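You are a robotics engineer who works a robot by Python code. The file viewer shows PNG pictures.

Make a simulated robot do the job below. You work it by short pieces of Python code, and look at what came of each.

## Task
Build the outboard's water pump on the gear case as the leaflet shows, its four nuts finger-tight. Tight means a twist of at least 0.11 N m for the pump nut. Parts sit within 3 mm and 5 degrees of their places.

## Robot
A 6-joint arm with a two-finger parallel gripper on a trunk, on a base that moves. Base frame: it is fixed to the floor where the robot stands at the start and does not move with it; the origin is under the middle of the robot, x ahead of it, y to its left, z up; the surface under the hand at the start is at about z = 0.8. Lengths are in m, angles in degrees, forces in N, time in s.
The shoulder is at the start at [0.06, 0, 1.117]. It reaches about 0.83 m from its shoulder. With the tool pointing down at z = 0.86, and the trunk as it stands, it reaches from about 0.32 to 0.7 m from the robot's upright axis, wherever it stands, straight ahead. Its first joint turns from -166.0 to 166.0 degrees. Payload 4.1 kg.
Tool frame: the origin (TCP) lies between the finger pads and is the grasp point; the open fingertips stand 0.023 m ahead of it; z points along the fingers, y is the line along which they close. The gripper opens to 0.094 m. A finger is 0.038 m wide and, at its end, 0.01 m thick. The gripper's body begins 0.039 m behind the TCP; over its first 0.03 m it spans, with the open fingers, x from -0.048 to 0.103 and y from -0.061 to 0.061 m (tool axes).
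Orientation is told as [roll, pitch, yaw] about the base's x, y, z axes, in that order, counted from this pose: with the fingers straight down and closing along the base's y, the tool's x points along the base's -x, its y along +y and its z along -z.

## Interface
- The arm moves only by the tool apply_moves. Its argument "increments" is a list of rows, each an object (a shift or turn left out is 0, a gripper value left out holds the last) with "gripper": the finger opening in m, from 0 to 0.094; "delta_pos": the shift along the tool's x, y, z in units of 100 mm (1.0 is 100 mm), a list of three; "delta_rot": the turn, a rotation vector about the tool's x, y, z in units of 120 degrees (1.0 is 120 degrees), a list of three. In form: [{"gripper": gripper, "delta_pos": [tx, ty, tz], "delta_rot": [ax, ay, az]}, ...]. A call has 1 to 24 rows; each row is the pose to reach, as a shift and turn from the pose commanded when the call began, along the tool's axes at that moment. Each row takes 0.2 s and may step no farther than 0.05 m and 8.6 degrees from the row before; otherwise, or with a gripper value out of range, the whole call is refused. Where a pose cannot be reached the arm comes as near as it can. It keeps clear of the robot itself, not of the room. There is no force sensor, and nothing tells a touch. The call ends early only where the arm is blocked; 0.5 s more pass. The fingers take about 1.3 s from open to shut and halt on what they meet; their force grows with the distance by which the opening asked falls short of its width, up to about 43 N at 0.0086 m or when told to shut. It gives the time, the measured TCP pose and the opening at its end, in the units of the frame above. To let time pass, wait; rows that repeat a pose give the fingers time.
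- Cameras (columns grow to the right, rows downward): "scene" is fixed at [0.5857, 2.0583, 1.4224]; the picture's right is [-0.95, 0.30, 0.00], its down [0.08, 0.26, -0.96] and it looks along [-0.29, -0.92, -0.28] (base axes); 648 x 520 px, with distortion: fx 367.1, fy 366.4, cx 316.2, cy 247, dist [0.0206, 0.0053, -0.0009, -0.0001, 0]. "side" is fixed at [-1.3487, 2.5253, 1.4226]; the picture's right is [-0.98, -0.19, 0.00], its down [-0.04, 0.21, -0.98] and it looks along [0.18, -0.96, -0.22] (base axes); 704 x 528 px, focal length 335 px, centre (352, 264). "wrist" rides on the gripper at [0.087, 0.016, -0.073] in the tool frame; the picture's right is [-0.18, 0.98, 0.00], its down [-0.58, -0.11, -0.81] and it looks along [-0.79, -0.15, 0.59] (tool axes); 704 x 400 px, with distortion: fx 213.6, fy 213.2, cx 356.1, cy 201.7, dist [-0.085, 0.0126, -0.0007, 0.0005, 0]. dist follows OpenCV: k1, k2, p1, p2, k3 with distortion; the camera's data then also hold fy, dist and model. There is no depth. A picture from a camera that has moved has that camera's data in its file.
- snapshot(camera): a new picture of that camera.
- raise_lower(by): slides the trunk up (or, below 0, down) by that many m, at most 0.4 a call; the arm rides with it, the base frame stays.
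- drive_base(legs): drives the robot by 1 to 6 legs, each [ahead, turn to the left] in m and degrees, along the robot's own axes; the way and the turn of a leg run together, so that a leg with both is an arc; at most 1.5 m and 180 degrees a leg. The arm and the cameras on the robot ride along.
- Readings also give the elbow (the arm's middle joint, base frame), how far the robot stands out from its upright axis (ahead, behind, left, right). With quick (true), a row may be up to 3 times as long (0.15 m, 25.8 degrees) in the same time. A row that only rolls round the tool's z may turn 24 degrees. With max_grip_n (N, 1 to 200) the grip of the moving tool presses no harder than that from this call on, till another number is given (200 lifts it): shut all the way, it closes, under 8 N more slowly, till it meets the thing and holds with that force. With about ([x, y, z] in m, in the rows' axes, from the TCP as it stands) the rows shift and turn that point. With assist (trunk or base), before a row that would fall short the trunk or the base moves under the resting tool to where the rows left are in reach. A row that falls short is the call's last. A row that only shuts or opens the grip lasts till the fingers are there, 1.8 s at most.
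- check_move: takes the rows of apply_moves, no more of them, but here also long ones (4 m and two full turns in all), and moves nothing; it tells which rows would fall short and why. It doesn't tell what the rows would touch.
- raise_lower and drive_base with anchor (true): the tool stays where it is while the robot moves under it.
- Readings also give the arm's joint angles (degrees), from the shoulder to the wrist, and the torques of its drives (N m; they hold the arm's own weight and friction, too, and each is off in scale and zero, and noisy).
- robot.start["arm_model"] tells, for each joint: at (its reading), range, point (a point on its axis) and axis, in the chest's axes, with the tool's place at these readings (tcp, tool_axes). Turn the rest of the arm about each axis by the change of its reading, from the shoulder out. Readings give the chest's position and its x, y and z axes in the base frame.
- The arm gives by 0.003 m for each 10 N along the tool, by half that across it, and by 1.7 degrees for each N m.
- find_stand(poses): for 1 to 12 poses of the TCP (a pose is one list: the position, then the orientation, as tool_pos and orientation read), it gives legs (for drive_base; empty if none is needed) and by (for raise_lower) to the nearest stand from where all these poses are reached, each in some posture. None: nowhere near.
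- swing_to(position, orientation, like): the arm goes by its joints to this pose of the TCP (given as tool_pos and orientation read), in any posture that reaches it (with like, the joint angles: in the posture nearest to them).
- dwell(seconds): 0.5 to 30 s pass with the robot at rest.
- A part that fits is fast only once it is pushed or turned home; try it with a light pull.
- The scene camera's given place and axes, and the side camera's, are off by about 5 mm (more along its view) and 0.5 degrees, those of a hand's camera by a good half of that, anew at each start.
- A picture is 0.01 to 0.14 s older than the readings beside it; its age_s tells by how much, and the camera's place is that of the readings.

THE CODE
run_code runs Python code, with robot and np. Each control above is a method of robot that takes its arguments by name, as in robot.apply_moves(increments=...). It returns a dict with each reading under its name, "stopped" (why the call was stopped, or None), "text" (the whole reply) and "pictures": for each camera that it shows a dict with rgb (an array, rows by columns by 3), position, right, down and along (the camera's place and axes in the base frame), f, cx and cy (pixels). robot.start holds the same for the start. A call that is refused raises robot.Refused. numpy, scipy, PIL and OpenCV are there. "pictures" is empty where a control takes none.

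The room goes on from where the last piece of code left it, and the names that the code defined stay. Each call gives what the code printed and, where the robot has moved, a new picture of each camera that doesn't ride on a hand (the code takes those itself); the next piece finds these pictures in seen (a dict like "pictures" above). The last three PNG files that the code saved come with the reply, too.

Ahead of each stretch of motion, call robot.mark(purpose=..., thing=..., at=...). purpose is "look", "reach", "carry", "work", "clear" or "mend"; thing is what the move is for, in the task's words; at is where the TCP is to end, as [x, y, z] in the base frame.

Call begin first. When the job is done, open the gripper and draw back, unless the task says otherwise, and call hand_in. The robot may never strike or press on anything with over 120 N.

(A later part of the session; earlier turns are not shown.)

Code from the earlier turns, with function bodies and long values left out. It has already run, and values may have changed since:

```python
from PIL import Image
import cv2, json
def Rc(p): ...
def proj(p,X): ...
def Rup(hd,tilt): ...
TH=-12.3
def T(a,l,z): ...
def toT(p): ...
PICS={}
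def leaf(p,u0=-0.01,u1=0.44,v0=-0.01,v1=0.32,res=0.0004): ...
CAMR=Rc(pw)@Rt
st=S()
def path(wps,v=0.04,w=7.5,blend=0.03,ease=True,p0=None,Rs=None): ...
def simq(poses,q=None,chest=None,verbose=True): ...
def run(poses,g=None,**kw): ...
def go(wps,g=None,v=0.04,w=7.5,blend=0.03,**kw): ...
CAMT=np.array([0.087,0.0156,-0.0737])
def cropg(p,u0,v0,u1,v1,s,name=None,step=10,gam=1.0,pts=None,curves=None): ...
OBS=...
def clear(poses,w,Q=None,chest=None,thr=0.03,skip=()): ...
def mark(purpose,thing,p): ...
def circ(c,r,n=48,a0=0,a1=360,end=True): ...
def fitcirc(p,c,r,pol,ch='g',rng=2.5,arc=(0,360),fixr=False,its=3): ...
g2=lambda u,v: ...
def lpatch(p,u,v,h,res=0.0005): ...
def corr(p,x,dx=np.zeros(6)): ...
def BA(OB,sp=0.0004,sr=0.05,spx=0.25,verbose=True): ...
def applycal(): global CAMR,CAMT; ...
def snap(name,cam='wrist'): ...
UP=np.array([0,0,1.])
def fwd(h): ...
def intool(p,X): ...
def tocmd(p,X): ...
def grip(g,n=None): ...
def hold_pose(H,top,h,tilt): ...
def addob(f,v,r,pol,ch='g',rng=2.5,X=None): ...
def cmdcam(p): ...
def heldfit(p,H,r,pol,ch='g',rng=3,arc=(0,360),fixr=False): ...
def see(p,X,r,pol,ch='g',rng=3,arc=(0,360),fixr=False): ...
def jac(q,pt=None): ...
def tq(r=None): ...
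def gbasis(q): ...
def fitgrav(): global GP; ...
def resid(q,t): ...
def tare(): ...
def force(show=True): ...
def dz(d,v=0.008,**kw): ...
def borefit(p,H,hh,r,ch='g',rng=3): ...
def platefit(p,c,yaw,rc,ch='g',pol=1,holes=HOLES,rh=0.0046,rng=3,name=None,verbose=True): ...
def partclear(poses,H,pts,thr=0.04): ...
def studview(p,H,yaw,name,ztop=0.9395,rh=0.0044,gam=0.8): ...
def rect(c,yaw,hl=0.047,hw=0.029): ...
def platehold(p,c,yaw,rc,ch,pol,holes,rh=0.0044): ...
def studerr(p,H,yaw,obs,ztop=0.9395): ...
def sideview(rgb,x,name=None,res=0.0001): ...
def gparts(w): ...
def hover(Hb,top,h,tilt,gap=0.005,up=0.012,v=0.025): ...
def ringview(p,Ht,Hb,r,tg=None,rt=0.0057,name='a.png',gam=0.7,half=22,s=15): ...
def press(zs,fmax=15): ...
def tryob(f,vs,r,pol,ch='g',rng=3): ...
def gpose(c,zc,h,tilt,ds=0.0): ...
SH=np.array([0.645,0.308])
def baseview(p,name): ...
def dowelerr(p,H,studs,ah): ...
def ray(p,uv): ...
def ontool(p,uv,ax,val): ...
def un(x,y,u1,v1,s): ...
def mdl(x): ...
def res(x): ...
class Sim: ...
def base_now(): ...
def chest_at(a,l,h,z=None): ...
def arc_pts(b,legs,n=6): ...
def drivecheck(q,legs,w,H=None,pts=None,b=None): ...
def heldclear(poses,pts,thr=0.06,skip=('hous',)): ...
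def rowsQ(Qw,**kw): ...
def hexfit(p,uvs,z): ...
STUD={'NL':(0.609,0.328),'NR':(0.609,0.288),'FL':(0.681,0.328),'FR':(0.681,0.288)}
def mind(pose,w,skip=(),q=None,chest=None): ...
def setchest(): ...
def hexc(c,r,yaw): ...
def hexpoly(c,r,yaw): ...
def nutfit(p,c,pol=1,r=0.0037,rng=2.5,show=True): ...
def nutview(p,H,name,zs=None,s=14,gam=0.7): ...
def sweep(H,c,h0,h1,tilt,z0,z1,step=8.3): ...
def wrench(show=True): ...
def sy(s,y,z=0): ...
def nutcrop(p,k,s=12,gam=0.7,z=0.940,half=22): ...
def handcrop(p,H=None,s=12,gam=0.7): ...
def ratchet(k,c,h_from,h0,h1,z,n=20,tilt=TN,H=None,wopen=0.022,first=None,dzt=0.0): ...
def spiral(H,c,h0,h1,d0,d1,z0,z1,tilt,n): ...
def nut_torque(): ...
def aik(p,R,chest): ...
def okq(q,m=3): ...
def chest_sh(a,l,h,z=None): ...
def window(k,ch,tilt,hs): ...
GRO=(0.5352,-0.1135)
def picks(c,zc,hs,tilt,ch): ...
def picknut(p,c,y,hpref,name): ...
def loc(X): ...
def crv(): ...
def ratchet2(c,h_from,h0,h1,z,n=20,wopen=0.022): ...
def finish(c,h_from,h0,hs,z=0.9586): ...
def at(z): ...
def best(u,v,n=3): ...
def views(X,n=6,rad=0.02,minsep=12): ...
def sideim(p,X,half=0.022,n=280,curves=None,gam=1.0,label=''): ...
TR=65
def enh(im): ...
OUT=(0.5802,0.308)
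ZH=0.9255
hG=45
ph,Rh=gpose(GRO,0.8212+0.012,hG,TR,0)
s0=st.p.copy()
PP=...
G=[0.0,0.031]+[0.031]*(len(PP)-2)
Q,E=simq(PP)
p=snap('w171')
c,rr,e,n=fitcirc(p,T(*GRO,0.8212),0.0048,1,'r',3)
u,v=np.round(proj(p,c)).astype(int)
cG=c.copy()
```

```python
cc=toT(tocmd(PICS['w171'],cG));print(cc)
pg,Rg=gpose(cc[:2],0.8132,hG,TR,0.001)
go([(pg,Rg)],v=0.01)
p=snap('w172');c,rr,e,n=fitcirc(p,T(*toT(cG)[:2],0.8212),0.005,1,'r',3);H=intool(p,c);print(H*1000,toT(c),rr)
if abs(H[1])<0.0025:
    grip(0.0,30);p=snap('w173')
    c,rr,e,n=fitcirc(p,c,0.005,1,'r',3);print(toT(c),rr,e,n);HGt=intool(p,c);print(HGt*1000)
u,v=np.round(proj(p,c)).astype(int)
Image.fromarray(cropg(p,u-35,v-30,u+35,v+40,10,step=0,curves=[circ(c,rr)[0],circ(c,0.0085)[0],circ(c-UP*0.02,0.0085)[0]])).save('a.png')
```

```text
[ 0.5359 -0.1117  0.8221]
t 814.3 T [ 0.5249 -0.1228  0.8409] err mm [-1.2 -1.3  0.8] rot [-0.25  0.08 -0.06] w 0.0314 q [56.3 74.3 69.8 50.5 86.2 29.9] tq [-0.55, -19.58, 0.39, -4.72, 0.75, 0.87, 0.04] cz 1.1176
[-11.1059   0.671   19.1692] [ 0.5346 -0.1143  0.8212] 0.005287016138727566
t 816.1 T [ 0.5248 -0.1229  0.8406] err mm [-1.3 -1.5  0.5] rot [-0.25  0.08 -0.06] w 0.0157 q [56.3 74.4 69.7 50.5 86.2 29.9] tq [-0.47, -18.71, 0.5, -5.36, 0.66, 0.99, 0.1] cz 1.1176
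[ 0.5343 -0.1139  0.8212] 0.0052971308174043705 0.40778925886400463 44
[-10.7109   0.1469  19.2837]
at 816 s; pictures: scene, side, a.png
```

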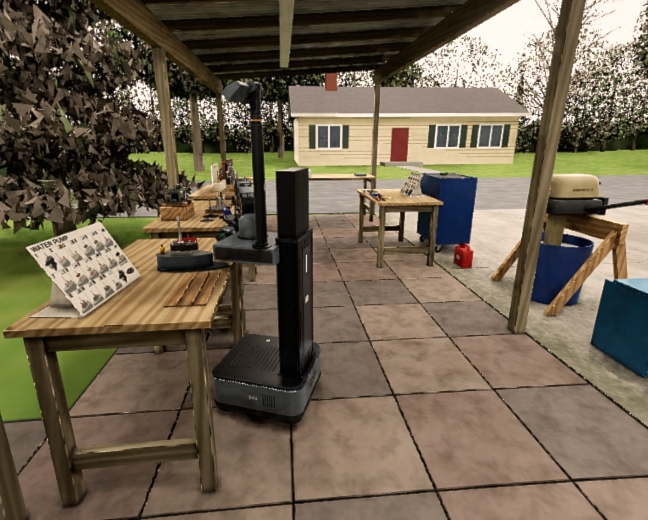

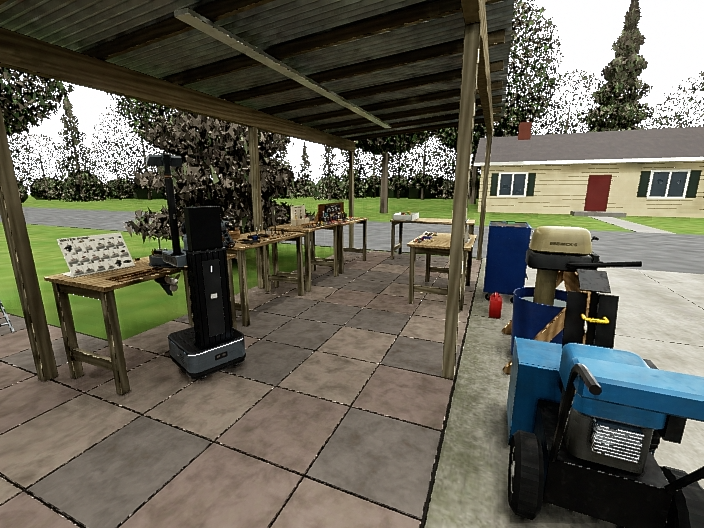

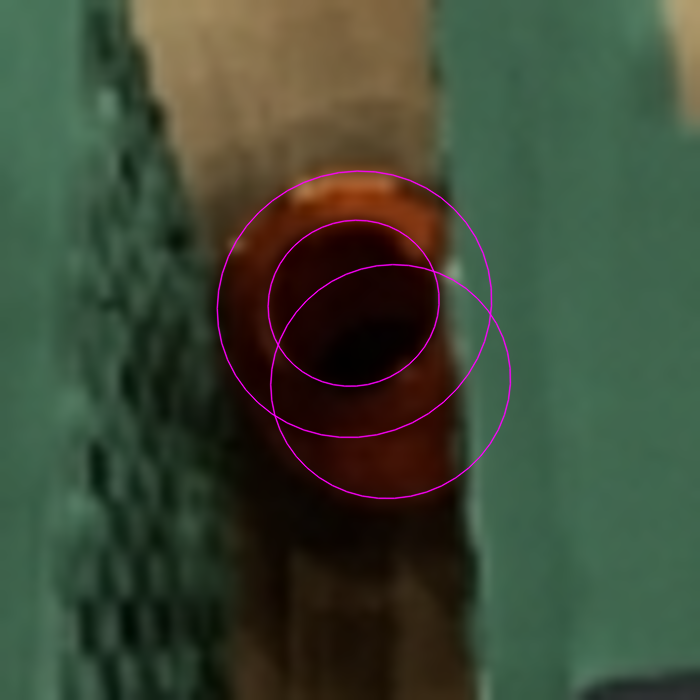

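```python
HGt=np.array([-0.0108,0.0,0.0192]);upT=st.R.T@UP;HGb=HGt-upT*0.0205
hO=72;ZH=0.9268
p2,R2=hold_pose(HGb,T(*OUT,ZH+0.008),hO,TR);p1=p2-fwd(hO)*0.025
PP=path([(st.p+UP*0.05+T(0,0.01,0),st.R),(T(0.555,0.12,0.985),Rup(TH+62,TR)),(p1-fwd(hO)*0.03+UP*0.01,R2),(p1,R2)],v=0.042,blend=0.02)+[(p1,R2)]
Q,E=simq(PP);clear(PP,0.0157,Q,thr=0.04);print(np.array([toT(a+b_@HGb) for a,b_ in PP[-6:]]))
assert E.max()<1
mark('carry','grommet',p2-UP*0.019)
run(PP);st.tare=np.zeros(6);force()
p=snap('w174');q=cmdcam(p)
Image.fromarray(p['rgb']).save('b.png')
Image.fromarray(cropg(p,320,110,420,220,9,step=10,gam=0.5,curves=[circ(T(*OUT,ZH),0.0089)[0]])).save('a.png')
```

```text
n 13 maxerr 0.0 maxstep [7. 7. 9. 5. 2. 3.] min [16. 29. 73. 50. 69. 11.] max [ 56.  71. 139.  67.  86.  30.] end [ 16.  29. 139.  67.  69.  11.]
clear: fing-org 10.0@0, fing-NR 17.4@11, fing-sNR 19.4@11, fing-Hn 21.8@11, fing-H 24.0@11, fing-table 35.0@0
[[0.561  0.141  0.9457]
 [0.5619 0.1828 0.9459]
 [0.5627 0.2247 0.9452]
 [0.5668 0.2653 0.9409]
 [0.5725 0.2842 0.9348]
 [0.5725 0.2842 0.9348]]
t 819.1 T [0.5682 0.2696 0.9747] err mm [-0.3 -2.4  1.5] rot [-0.19  0.26 -0.13] w 0.0157 q [ 16.2  29.  139.4  66.7  69.   12. ] tq [-0.4, -10.56, 0.42, -2.26, 0.44, 1.01, 0.04] cz 1.1176
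   force on tool (a,l,z) [-0.3  0.5  0.3] res [ 0.21 -0.46  0.15  0.09 -0.09 -0.04]
at 819 s; pictures: scene, side, b.png, a.png
```

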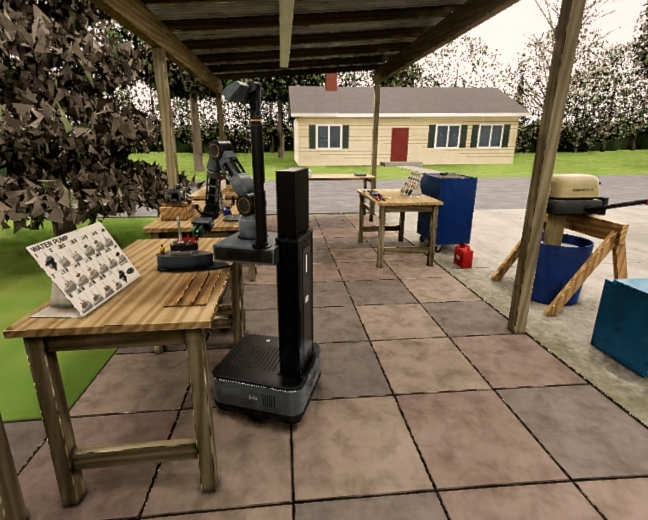

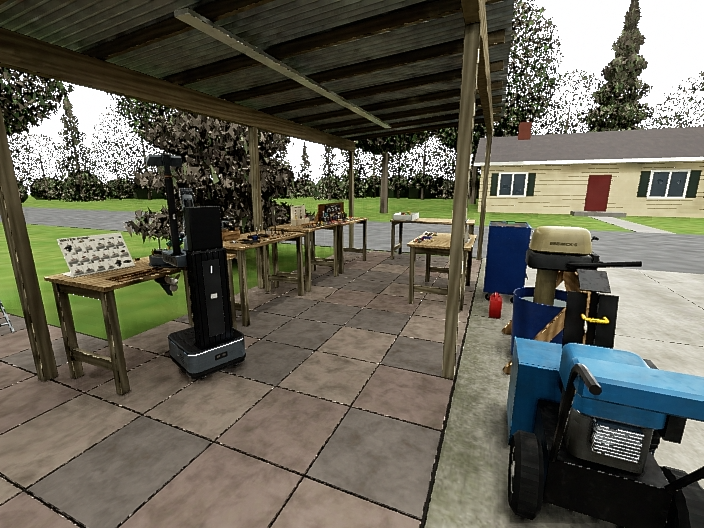

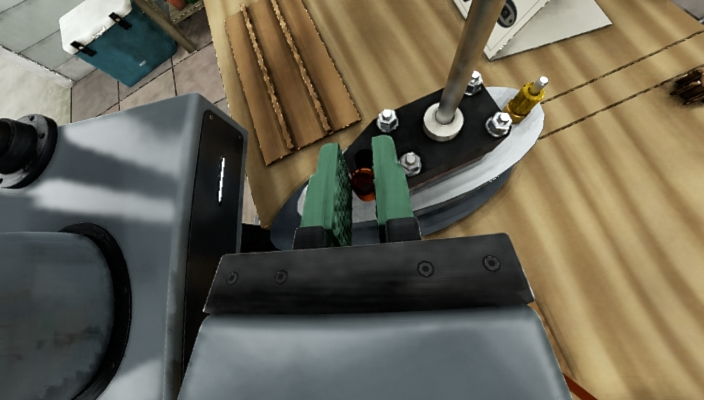

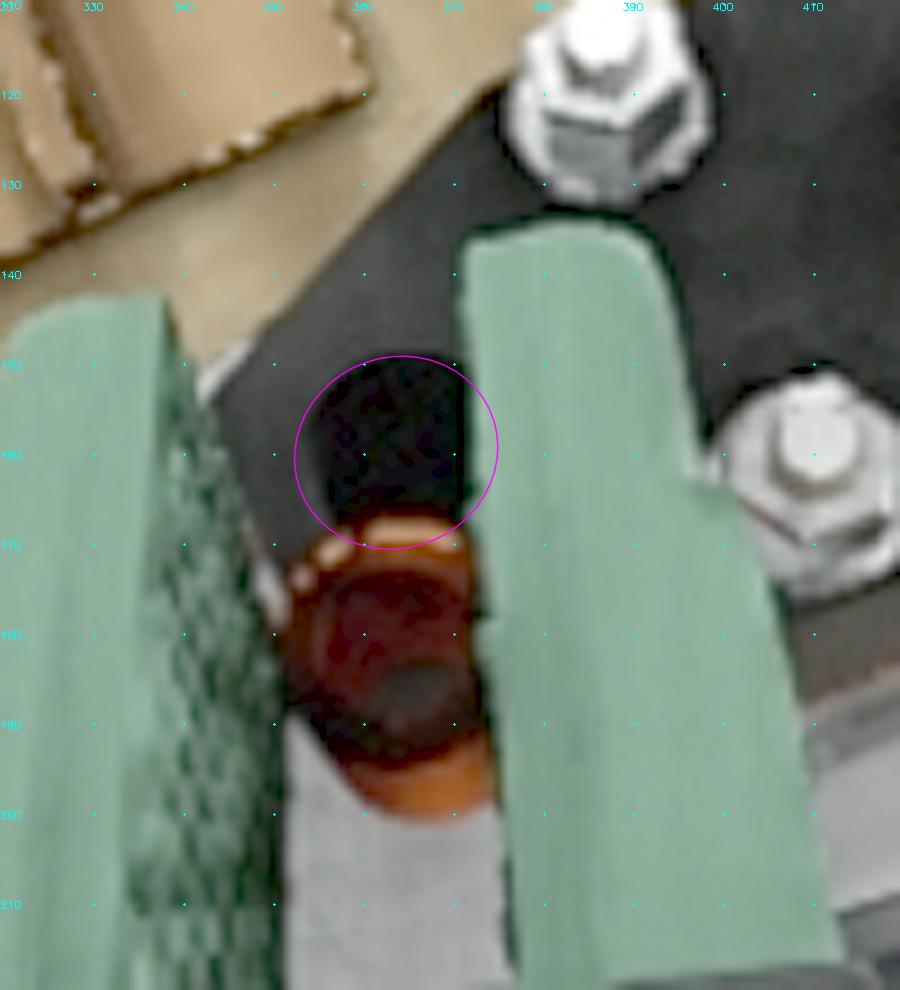

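```python
def studfit(p,k):
    c,rr,e,n=fitcirc(p,T(*STUD[k],0.9408),0.0028,-1,'g',2.5);return c,rr,e
co,rr,e,n=fitcirc(p,T(*OUT,ZH),0.0089,1,'g',2.5,(50,195),fixr=True);print('hole',toT(co),e,n,'cmd',toT(tocmd(p,co)))
SF={}
for k in ('NL','NR'):
    SF[k]=studfit(p,k);print(k,toT(SF[k][0]),SF[k][1:])
cb,rb,e,n=fitcirc(q,p['cp']+p['cR']@HGb,0.0083,1,'b',2.5,(190,290),fixr=True);print((p['cR'].T@(cb-p['cp']))*1000,HGb*1000,e)
ct,rb,e,n=fitcirc(q,p['cp']+p['cR']@HGt,0.0053,1,'r',2.5,(40,200));print((p['cR'].T@(ct-p['cp']))*1000,rb,e)
a=cropg(p,345,105,425,210,7,step=0,gam=0.5,curves=[circ(co,0.0089)[0]]+[circ(SF[k][0],SF[k][1])[0] for k in SF]+[circ(p['position']+ (x-q['position'])@Rc(q).T@Rc(p),r_)[0] for x,r_ in ((cb,0.0083),(ct,rb))])
b_=cropg(p,410,75,490,180,7,step=0,gam=0.6,curves=[circ(T(*SH,ZH),0.0141)[0],circ(T(*SH,ZH+0.007),0.0141)[0]])
Image.fromarray(np.hstack([a,b_])).save('a.png')
```

```text
hole [0.5813 0.3083 0.9268] 0.23277759976916712 48 cmd [0.58   0.3103 0.9248]
NL [0.6097 0.3286 0.9408] (np.float64(0.0032755987285859544), np.float64(0.20401210101373246))
NR [0.6095 0.2884 0.9408] (np.float64(0.0027890479044307896), np.float64(0.11992433564628553))
[-29.5456  -0.3453  27.5071] [-29.3793  -0.      27.8637] 0.13812371942498056
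[-10.4335  -0.071   19.986 ] 0.004803480700677285 0.05392394135704833
at 819 s; pictures: a.png
```

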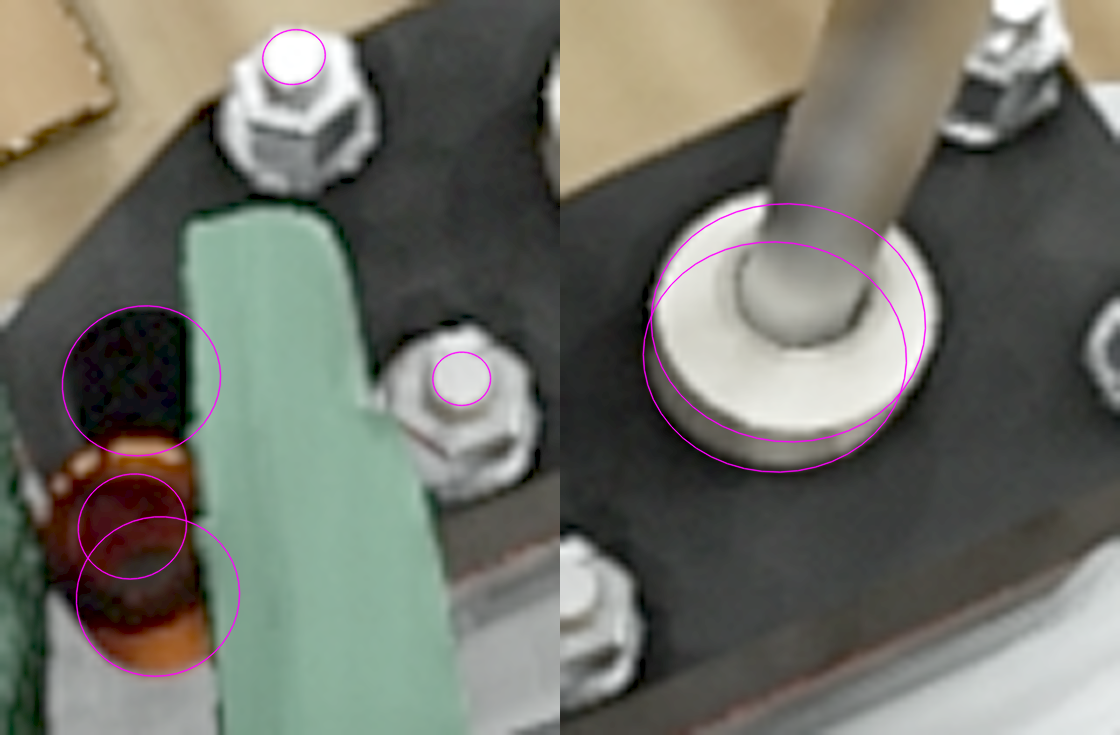

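```python
HGb=np.array([-0.0295,-0.0002,0.0277])
tg=tocmd(p,co);tg[2]=ZH+0.0025
p2,R2=hold_pose(HGb,tg,hO,TR)
PP=path([(p2+UP*0.003-fwd(hO)*0.004,R2),(p2,R2)],v=0.011,blend=0.003)
run(PP);force()
p=snap('w175');q=cmdcam(p)
def holeerr(p,Hb):
    gb=p['position']+(Hb-CAMT)@CAMR.T@Rc(p)   # part's lower end in the picture's world
    ds=[]
    for k in ('NL','NR'):
        c,rr,e=studfit(p,k);print(k,toT(c),round(rr*1000,2),round(e,2));ds.append(c-SF[k][0])
    print('hole by NL',toT(co+ds[0]-gb)*1000,'by NR',toT(co+ds[1]-gb)*1000);return gb,ds
gb,ds=holeerr(p,HGb)
Image.fromarray(cropg(p,345,125,425,215,9,step=10,gam=0.45,curves=[circ(co+ds[0],0.0089)[0],circ(gb,0.0083)[0]]+[circ(SF[k][0]+d,SF[k][1])[0] for k,d in zip(SF,ds)])).save('a.png')
Image.fromarray(cropg(p,345,125,425,215,9,step=10,gam=0.45)).save('b.png')
```

```text
t 820.3 T [0.5762 0.297  0.9679] err mm [-0.1 -1.3  0.2] rot [-0.22  0.23 -0.22] w 0.0157 q [ 10.6  29.8 140.7  72.8  67.3  10.2] tq [-0.89, -10.06, 0.44, -2.51, 0.4, 1.03, 0.03] cz 1.1176
   force on tool (a,l,z) [-1.  -0.8  0.9] res [-0.28  0.05 -0.26  0.09 -0.08 -0.05]
NL [0.6073 0.3292 0.9408] 4.66 0.39
NR [0.6089 0.2885 0.9408] 3.13 0.3
hole by NL [-1.6269  0.1372 -4.3523] by NR [ 0.1977 -0.3766 -4.3523]
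at 820 s; pictures: scene, side, a.png, b.png
```

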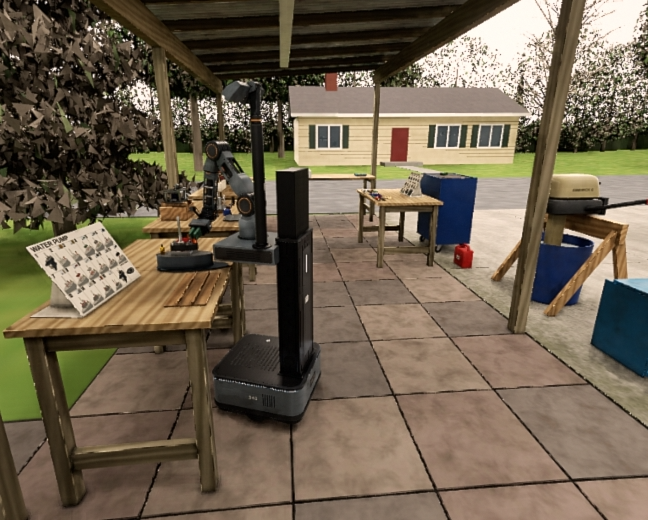

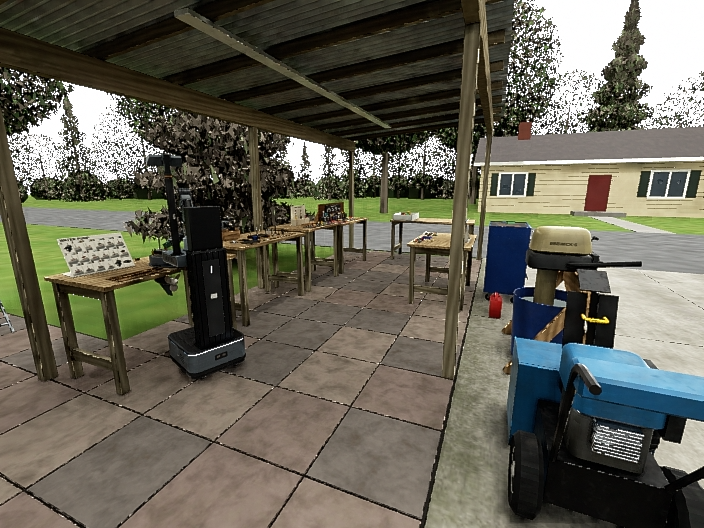

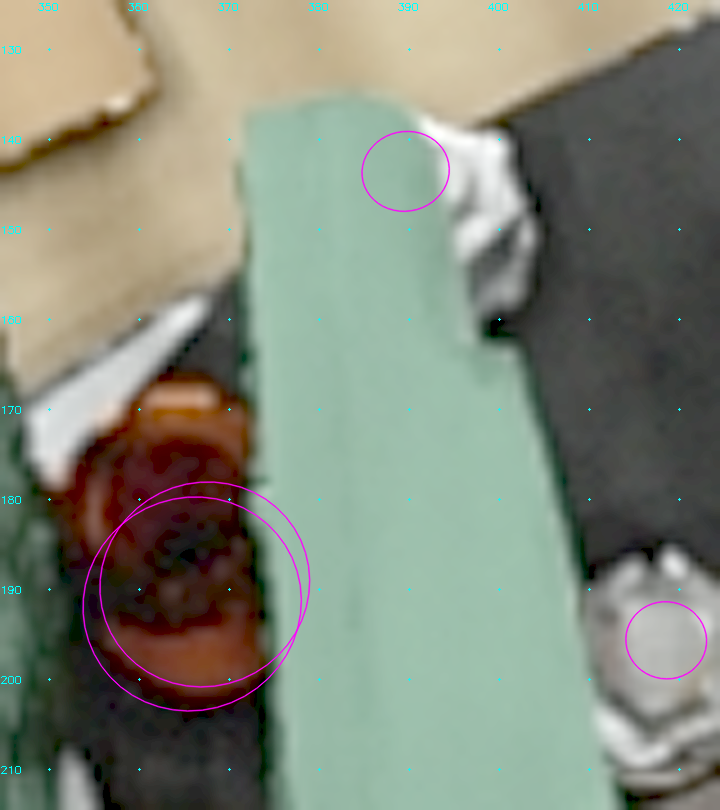

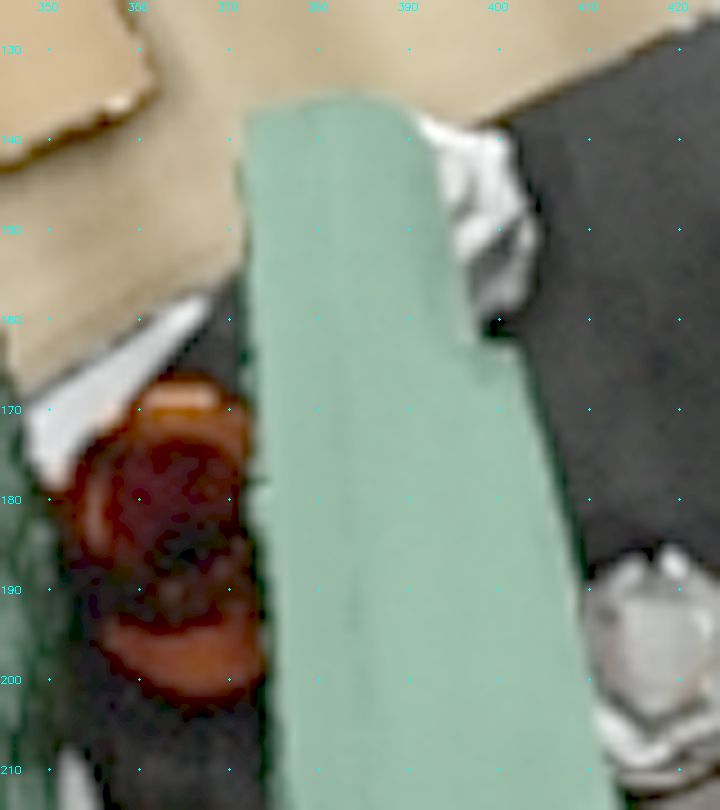

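```python
p0=st.p+T(0.0001,-0.0001,0);zt=st.p[2]
run([at(zt-0.002),at(zt-0.004),at(zt-0.006)]);F=force()
if F[2]<2.5:
    run([at(zt-0.008),at(zt-0.010)]);F=force()
p=snap('w176');gb,ds=holeerr(p,HGb)
Image.fromarray(np.hstack([cropg(PICS[k],345,155,430,215,8,step=10,gam=0.45) for k in ('w175','w176')])).save('a.png')
```

```text
t 821.2 T [0.5765 0.2959 0.9635] err mm [ 0.1 -2.2  1.8] rot [-0.3   0.28 -0.22] w 0.0157 q [ 10.7  31.1 140.3  73.1  66.9   9.1] tq [-1.28, -10.29, 0.39, -1.28, 0.22, 1.06, 0.09] cz 1.1175
   force on tool (a,l,z) [-0.1 -2.4  1.5] res [-0.67  0.    0.85 -0.08 -0.05  0.01]
t 821.9 T [0.5757 0.2963 0.9574] err mm [-0.7 -1.8 -0.3] rot [-0.3   0.28 -0.12] w 0.0157 q [ 10.8  32.3 140.1  73.5  66.7   8.2] tq [-1.41, -9.54, 0.35, -1.61, 0.2, 1.05, 0.09] cz 1.1176
   force on tool (a,l,z) [-0.5 -2.8  1.9] res [-0.8   0.89  0.38 -0.08 -0.07  0.01]
NL [0.6084 0.3272 0.9408] 3.2 0.62
NR [0.6094 0.2875 0.9408] 4.06 0.31
hole by NL [-0.0619  0.2456  7.9091] by NR [1.1203 0.7409 7.9091]
at 822 s; pictures: scene, side, a.png
```

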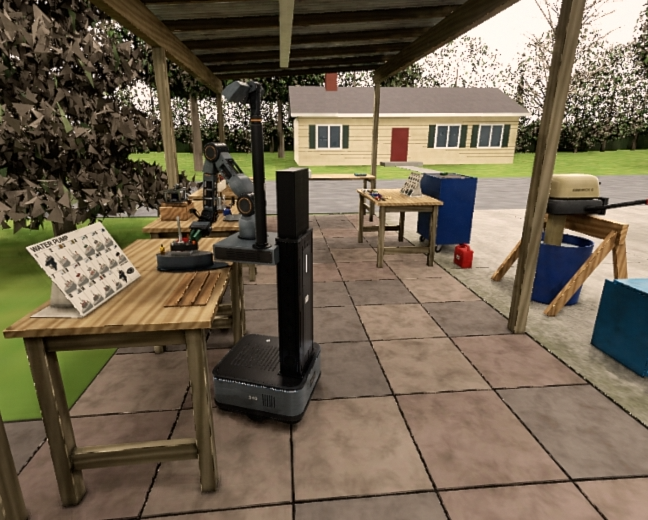

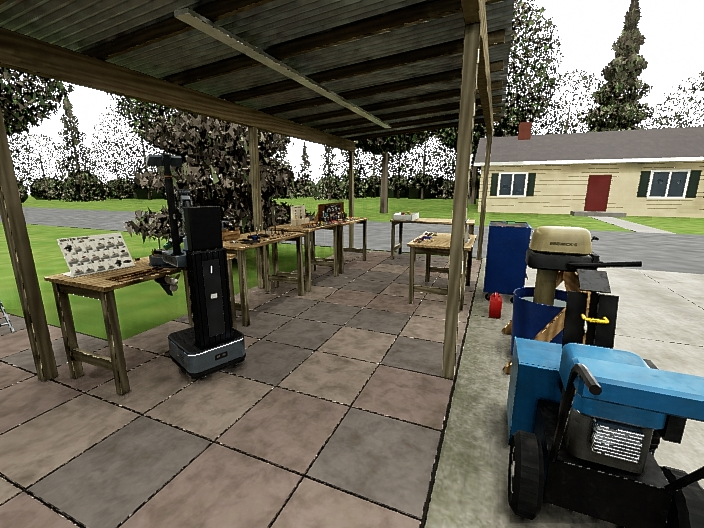

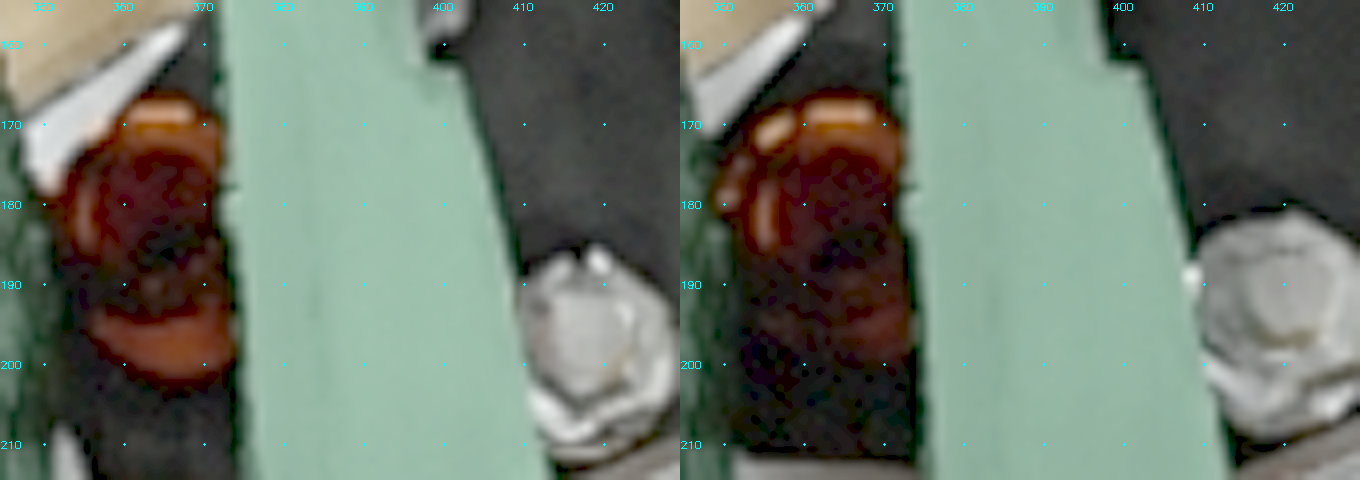

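```python
p0=st.p+T(0,-0.0005,0)
run([at(0.9563),at(0.9551)]);F=force()
```

```text
t 822.6 T [0.5769 0.2957 0.9566] err mm [ 0.5 -2.   1.5] rot [ 0.04  0.07 -0.12] w 0.0157 q [ 10.8  32.8 139.8  73.5  66.8   7.9] tq [-0.31, -8.74, 0.43, -1.23, 0.17, 0.44, 0.08] cz 1.1176
   force on tool (a,l,z) [0.6 0.3 4.2] res [ 0.3   1.77  0.74 -0.1  -0.68  0.  ]
at 823 s; pictures: scene, side
```

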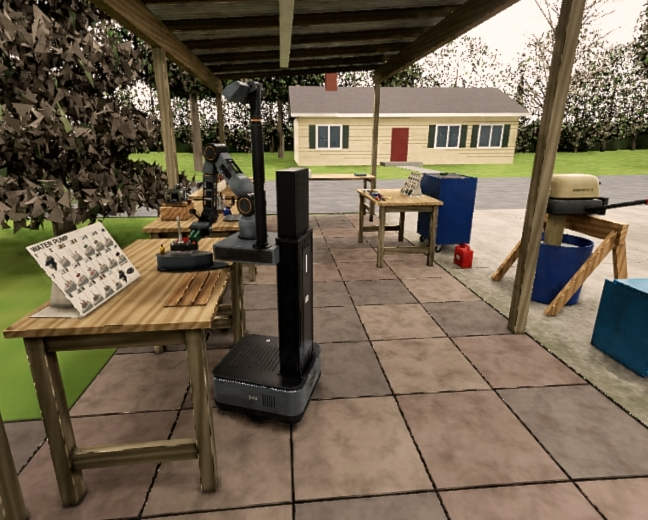

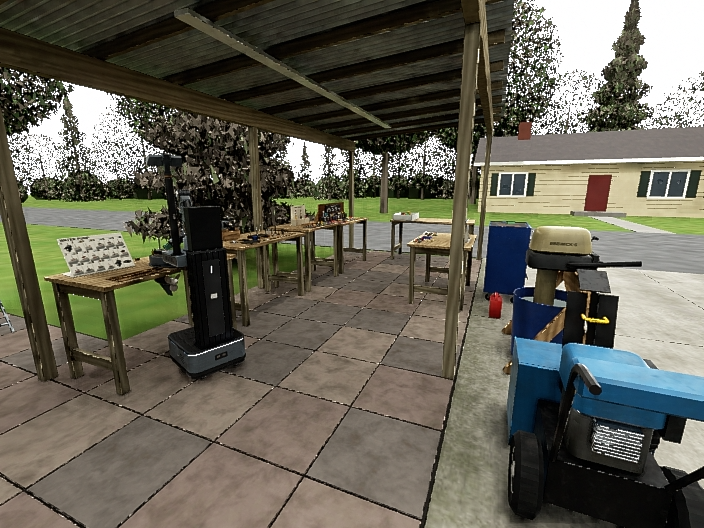

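```python
p=snap('w177')
ims=[]
for k in ('w174','w175','w177'):
    pp=PICS[k];print(k)
    d=toT(T(*SH,0.93)-pp['position']);az=np.degrees(np.arctan2(d[1],d[0]));el=np.degrees(np.arctan2(-d[2],np.hypot(d[0],d[1])))
    cs,rs,e,n=fitcirc(pp,T(*SH,0.9355),0.0141,-1,'g',3,(az+60,az+300));print(' shoulder',toT(cs),round(rs*1000,2),round(e,2),'az',round(az),'el',round(el))
    cb,rb,e,n=fitcirc(pp,T(*SH,0.9275),0.0141,-1,'g',2,(az+120,az+240),fixr=True);print(' bottom',toT(cb),round(e,2))
    fl=[]
    for s in STUD:
        d=toT(T(*STUD[s],0.93)-pp['position']);a2=np.degrees(np.arctan2(d[1],d[0]))
        cf,rf,e,n=fitcirc(pp,T(*STUD[s],0.9275),0.00825,-1,'g',2,(a2+110,a2+250),fixr=True);print('  ',s,((toT(cf)[:2]-STUD[s])*1000).round(2),round(e,2));fl.append(circ(cf,rf)[0])
    u,v=np.round(proj(pp,cs)).astype(int)
    ims.append(cropg(pp,u-50,v-55,u+80,v+65,4,step=0,gam=0.6,curves=[circ(cs,rs)[0],circ(cb,rb)[0]]+fl))
Image.fromarray(np.hstack(ims)).save('a.png')
Image.fromarray(np.hstack([sideim(PICS[k],T(*SH,0.932),half=0.024,n=480,gam=0.6) for k in ('w174','w175','w177')])).save('b.png')
```

```text
w174
 shoulder [0.6456 0.3081 0.9355] 14.05 0.12 az 44 el 58
 bottom [0.6457 0.3083 0.9275] 0.07
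   NL [0.85 0.59] 0.22
   NR [1.38 0.52] 0.25
   FL [0.61 0.49] 0.16
   FR [0.86 0.56] 0.2
w175
 shoulder [0.6449 0.308  0.9355] 14.02 0.11 az 32 el 63
 bottom [0.645  0.308  0.9275] 0.07
   NL [0.54 0.82] 0.31
   NR [-0.19  0.2 ] 0.1
   FL [-3.55 -0.66] 0.31
   FR [-0.26  0.35] 0.31
w177
 shoulder [0.6444 0.3067 0.9355] 13.96 0.11 az 33 el 60
 bottom [0.6447 0.3069 0.9275] 0.08
   NL [ 0.67 -0.47] 0.22
   NR [ 1.92 -0.87] 0.38
   FL [-1.73 -0.47] 0.2
   FR [-0.62 -0.54] 0.18
at 823 s; pictures: a.png, b.png
```

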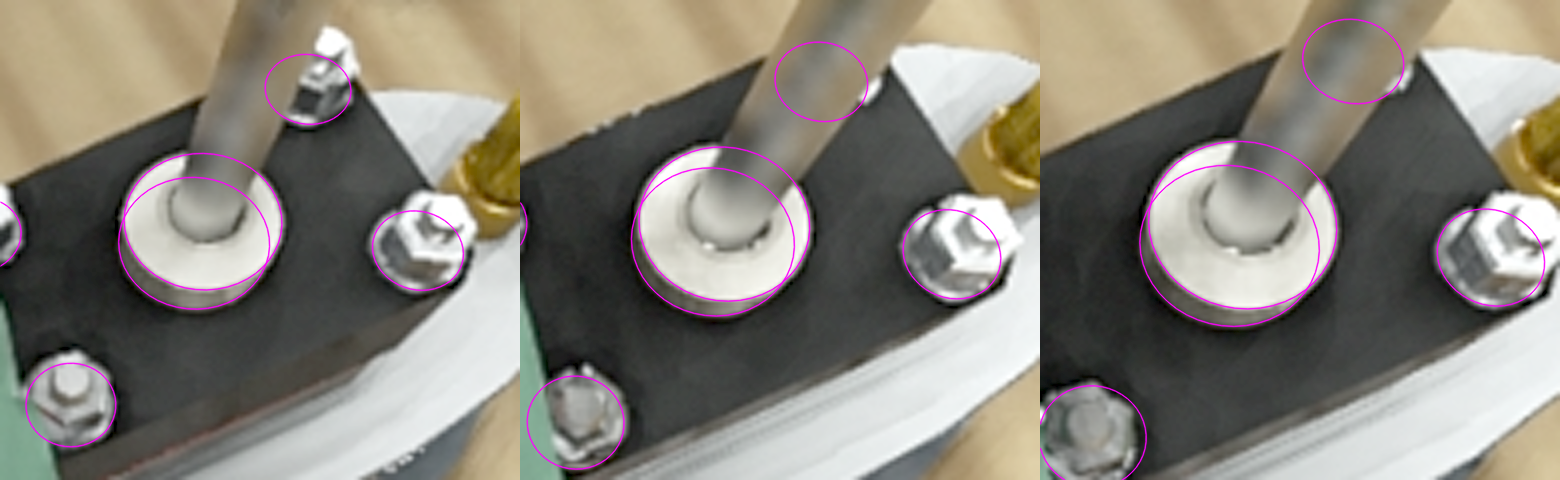

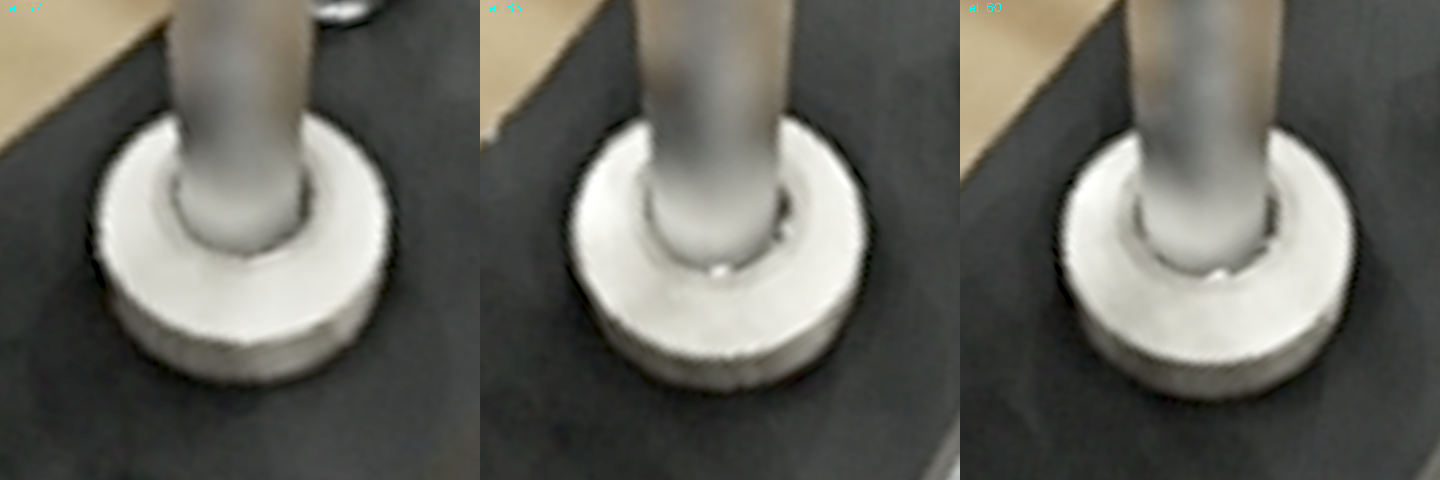

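```python
p0=st.p.copy()
mark('clear','grommet',at(0.973)[0])
run([at(0.9567),at(0.9567),at(0.964),at(0.9725)],g=[0.0,0.022,0.022,0.022])
p=snap('w178')
c,rr,e,n=fitcirc(p,T(*toT(co)[:2],0.937),0.0049,1,'r',3);print(toT(c),rr,e)
cN_,rN,eN=studfit(p,'NR');print(toT(cN_),rN,eN)
Image.fromarray(cropg(p,335,130,435,220,9,step=10,gam=0.5,curves=[circ(c,rr)[0],circ(cN_,rN)[0]])).save('a.png')
```

```text
t 824.3 T [0.5767 0.2959 0.9728] err mm [ 0.3 -1.7  0.3] rot [ 0.04  0.07 -0.22] w 0.022 q [ 10.8  28.9 140.8  72.5  67.6  10.8] tq [-0.96, -10.38, 0.42, -2.11, 0.37, 1.16, 0.09] cz 1.1176
[0.582  0.3088 0.937 ] 0.00519720680461726 0.32945991366202315
[0.6087 0.2883 0.9408] 0.003771278547190288 0.19622281637193922
at 824 s; pictures: scene, side, a.png
```

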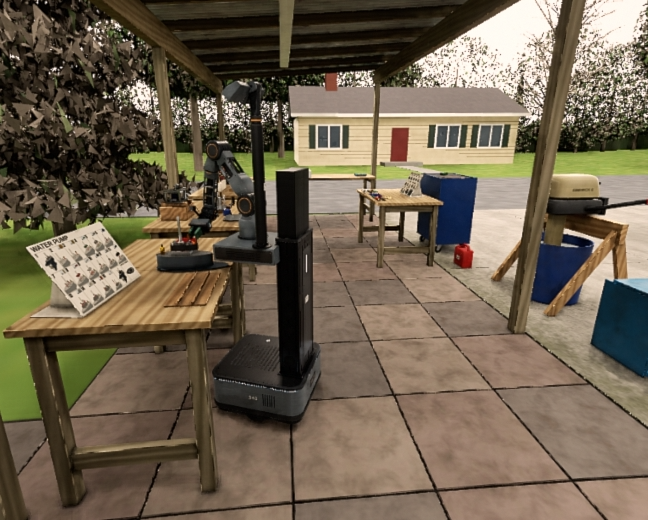

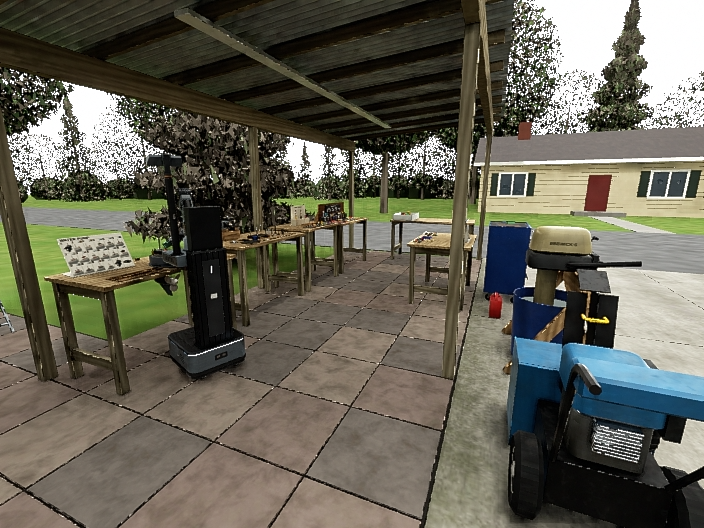

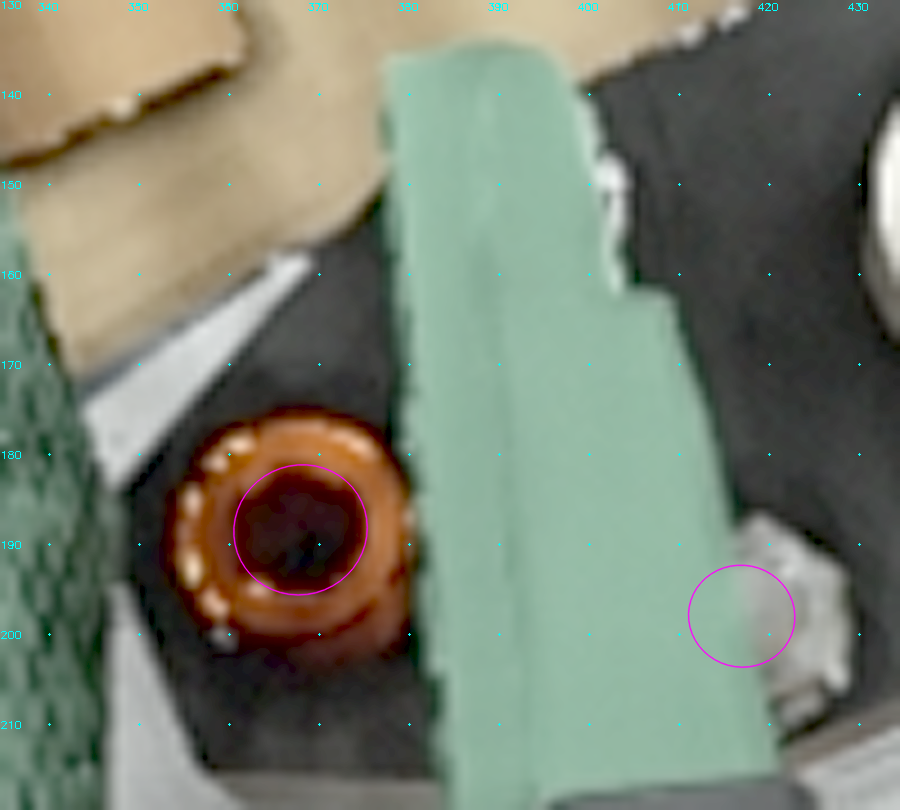

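```python
cc=toT(tocmd(p,c));pg,Rg=gpose(cc[:2],0.94,hO,TR,0);print(cc,toT(pg),toT(st.p))
p0=st.p+(pg-st.p)*0.6
mark('work','grommet',at(0.957)[0])
run([at(0.9725),at(0.968),at(0.9655)],g=0.002,max_grip_n=20) if False else None
run([(st.p,st.R),at(0.968),at(0.9655)],g=0.002);F=force()
LG=[]
for z_ in (0.963,0.9605,0.958,0.9555,0.953):
    run([at(z_)]);F=force();LG.append((z_,st.mp[2],F[2]))
    if F[2]>22: break
print(np.round(LG,4))
```

```text
[0.5808 0.3095 0.9363] [0.5769 0.2973 0.9669] [0.5764 0.2976 0.9725]
t 826.5 T [0.5774 0.2956 0.9663] err mm [ 0.7 -1.9  0.8] rot [-0.02  0.16 -0.13] w 0.0018 q [ 10.7  30.5 140.5  73.   67.3   9.6] tq [-0.65, -10.18, 0.37, -2.38, 0.31, 1.03, 0.05] cz 1.1176
   force on tool (a,l,z) [-0.2  0.1  0.5] res [-0.04  0.03 -0.2   0.   -0.08 -0.03]
t 827.0 T [0.5786 0.2973 0.9633] err mm [ 2.  -0.2  0.3] rot [ 0.06  0.11 -0.13] w 0.0018 q [ 10.6  31.  140.2  73.2  67.2   9.4] tq [-0.34, -9.84, 0.34, -2.34, 0.15, 0.74, 0.08] cz 1.1176
   force on tool (a,l,z) [0.8 1.3 1.8] res [ 0.27  0.46 -0.18 -0.15 -0.37  0.  ]
t 827.4 T [0.5772 0.2972 0.9621] err mm [ 0.6 -0.3  1.6] rot [ 0.22 -0.03 -0.02] w 0.0015 q [ 10.7  31.4 140.1  73.2  67.3   9.1] tq [-0.26, -8.3, 0.37, -2.54, 0.35, -0.28, 0.04] cz 1.1177
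   force on tool (a,l,z) [-1.3  1.2  8.2] res [ 0.35  2.04 -0.43  0.05 -1.4  -0.04]
t 827.8 T [0.5772 0.2971 0.9616] err mm [ 0.5 -0.4  3.6] rot [ 0.26 -0.15 -0.1 ] w 0.0015 q [ 10.8  31.7 140.1  73.3  67.5   8.7] tq [0.07, -6.12, 0.45, -1.59, -0.14, -1.69, 0.05] cz 1.1178
   force on tool (a,l,z) [ 0.9  2.4 16.6] res [ 0.68  4.25  0.48 -0.43 -2.81 -0.03]
t 828.4 T [0.5768 0.2963 0.9613] err mm [ 0.2 -1.2  5.8] rot [ 0.61 -0.55 -0.16] w 0.0015 q [ 11.   32.2 139.9  73.4  67.9   8.2] tq [0.43, -3.7, 0.35, -1.11, -0.55, -3.46, 0.05] cz 1.1177
   force on tool (a,l,z) [ 2.4  3.9 26.9] res [ 1.04  6.74  0.92 -0.84 -4.59 -0.03]
[[ 0.963   0.9633  1.7556]
 [ 0.9605  0.9621  8.2442]
 [ 0.958   0.9616 16.5669]
 [ 0.9555  0.9613 26.8978]]
at 828 s; pictures: scene, side
```

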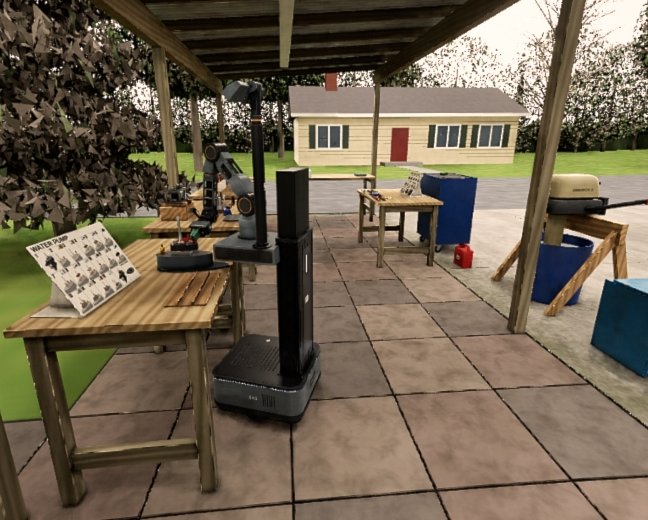

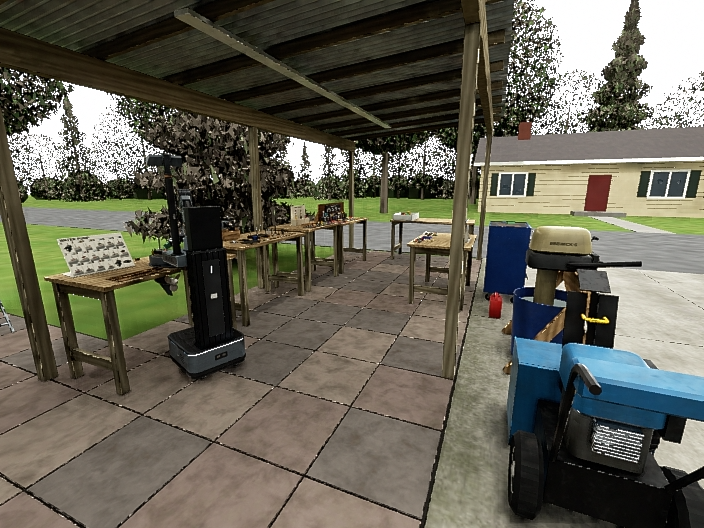

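```python
run([at(0.962),at(0.966)]);force()
def stack(u,v,box,res=0.0001,n=30):
    bb=best(u,v,n);print([(int(s),k) for s,k in bb]);ref=None;acc=[]
    for s,k in bb:
        im=leaf(PICS[k],*box,res).astype(np.float32);g=cv2.GaussianBlur(cv2.cvtColor(im,cv2.COLOR_RGB2GRAY),(0,0),2)
        if ref is None: ref=g;acc.append(im/np.percentile(g,90));s0=s;continue
        if s<0.6*s0: break
        sh,_=cv2.phaseCorrelate(ref-ref.mean(),g-g.mean(),cv2.createHanningWindow(g.shape[::-1],cv2.CV_32F))
        W=np.array([[1,0,sh[0]],[0,1,sh[1]]],np.float32)
        try: cc_,W=cv2.findTransformECC(ref,g,W,cv2.MOTION_AFFINE,(3,100,1e-6),None,5)
        except Exception: continue
        if cc_>0.97: acc.append(cv2.warpAffine(im,W,g.shape[::-1],flags=cv2.INTER_CUBIC|cv2.WARP_INVERSE_MAP,borderMode=cv2.BORDER_REPLICATE)/np.percentile(g,90))
    print(len(acc));return np.mean(acc,0)
A=stack(0.32,0.255,(0.283,0.335,0.215,0.275),0.00006)
B=A+1.2*(A-cv2.GaussianBlur(A,(0,0),12))
Image.fromarray((255*np.clip(B*0.9,0,1)**0.5).astype(np.uint8)).save('a.png')
```

```text
t 829.2 T [0.5773 0.2961 0.9656] err mm [ 0.6 -1.4 -0.4] rot [-0.02  0.16 -0.13] w 0.0018 q [ 10.7  30.5 140.4  72.9  67.3   9.7] tq [-0.71, -10.63, 0.41, -2.14, 0.2, 1.02, 0.13] cz 1.117
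   force on tool (a,l,z) [0.5 0.1 0.5] res [-0.1  -0.41  0.05 -0.11 -0.09  0.05]
[(7098, 'n252'), (6837, 'n246'), (6660, 'n240'), (6576, 'n242'), (6503, 'n244'), (6447, 'n238'), (6406, 'n234'), (6376, 'n236'), (6042, 'n232'), (3411, 'w96'), (3320, 'w103'), (3278, 'w103a'), (3039, 'w102'), (3030, 'n147'), (3014, 'n143'), (3002, 'n156'), (2992, 'n139'), (2917, 'n135'), (2774, 'w120'), (2757, 'w119'), (2588, 'w111'), (2568, 'w32'), (2562, 'w110'), (2370, 'w39'), (2366, 'w109'), (2311, 'w93'), (2295, 'w78'), (2281, 'w31'), (2241, 'w86'), (2159, 'w38')]
7
at 829 s; pictures: scene, side, a.png
```

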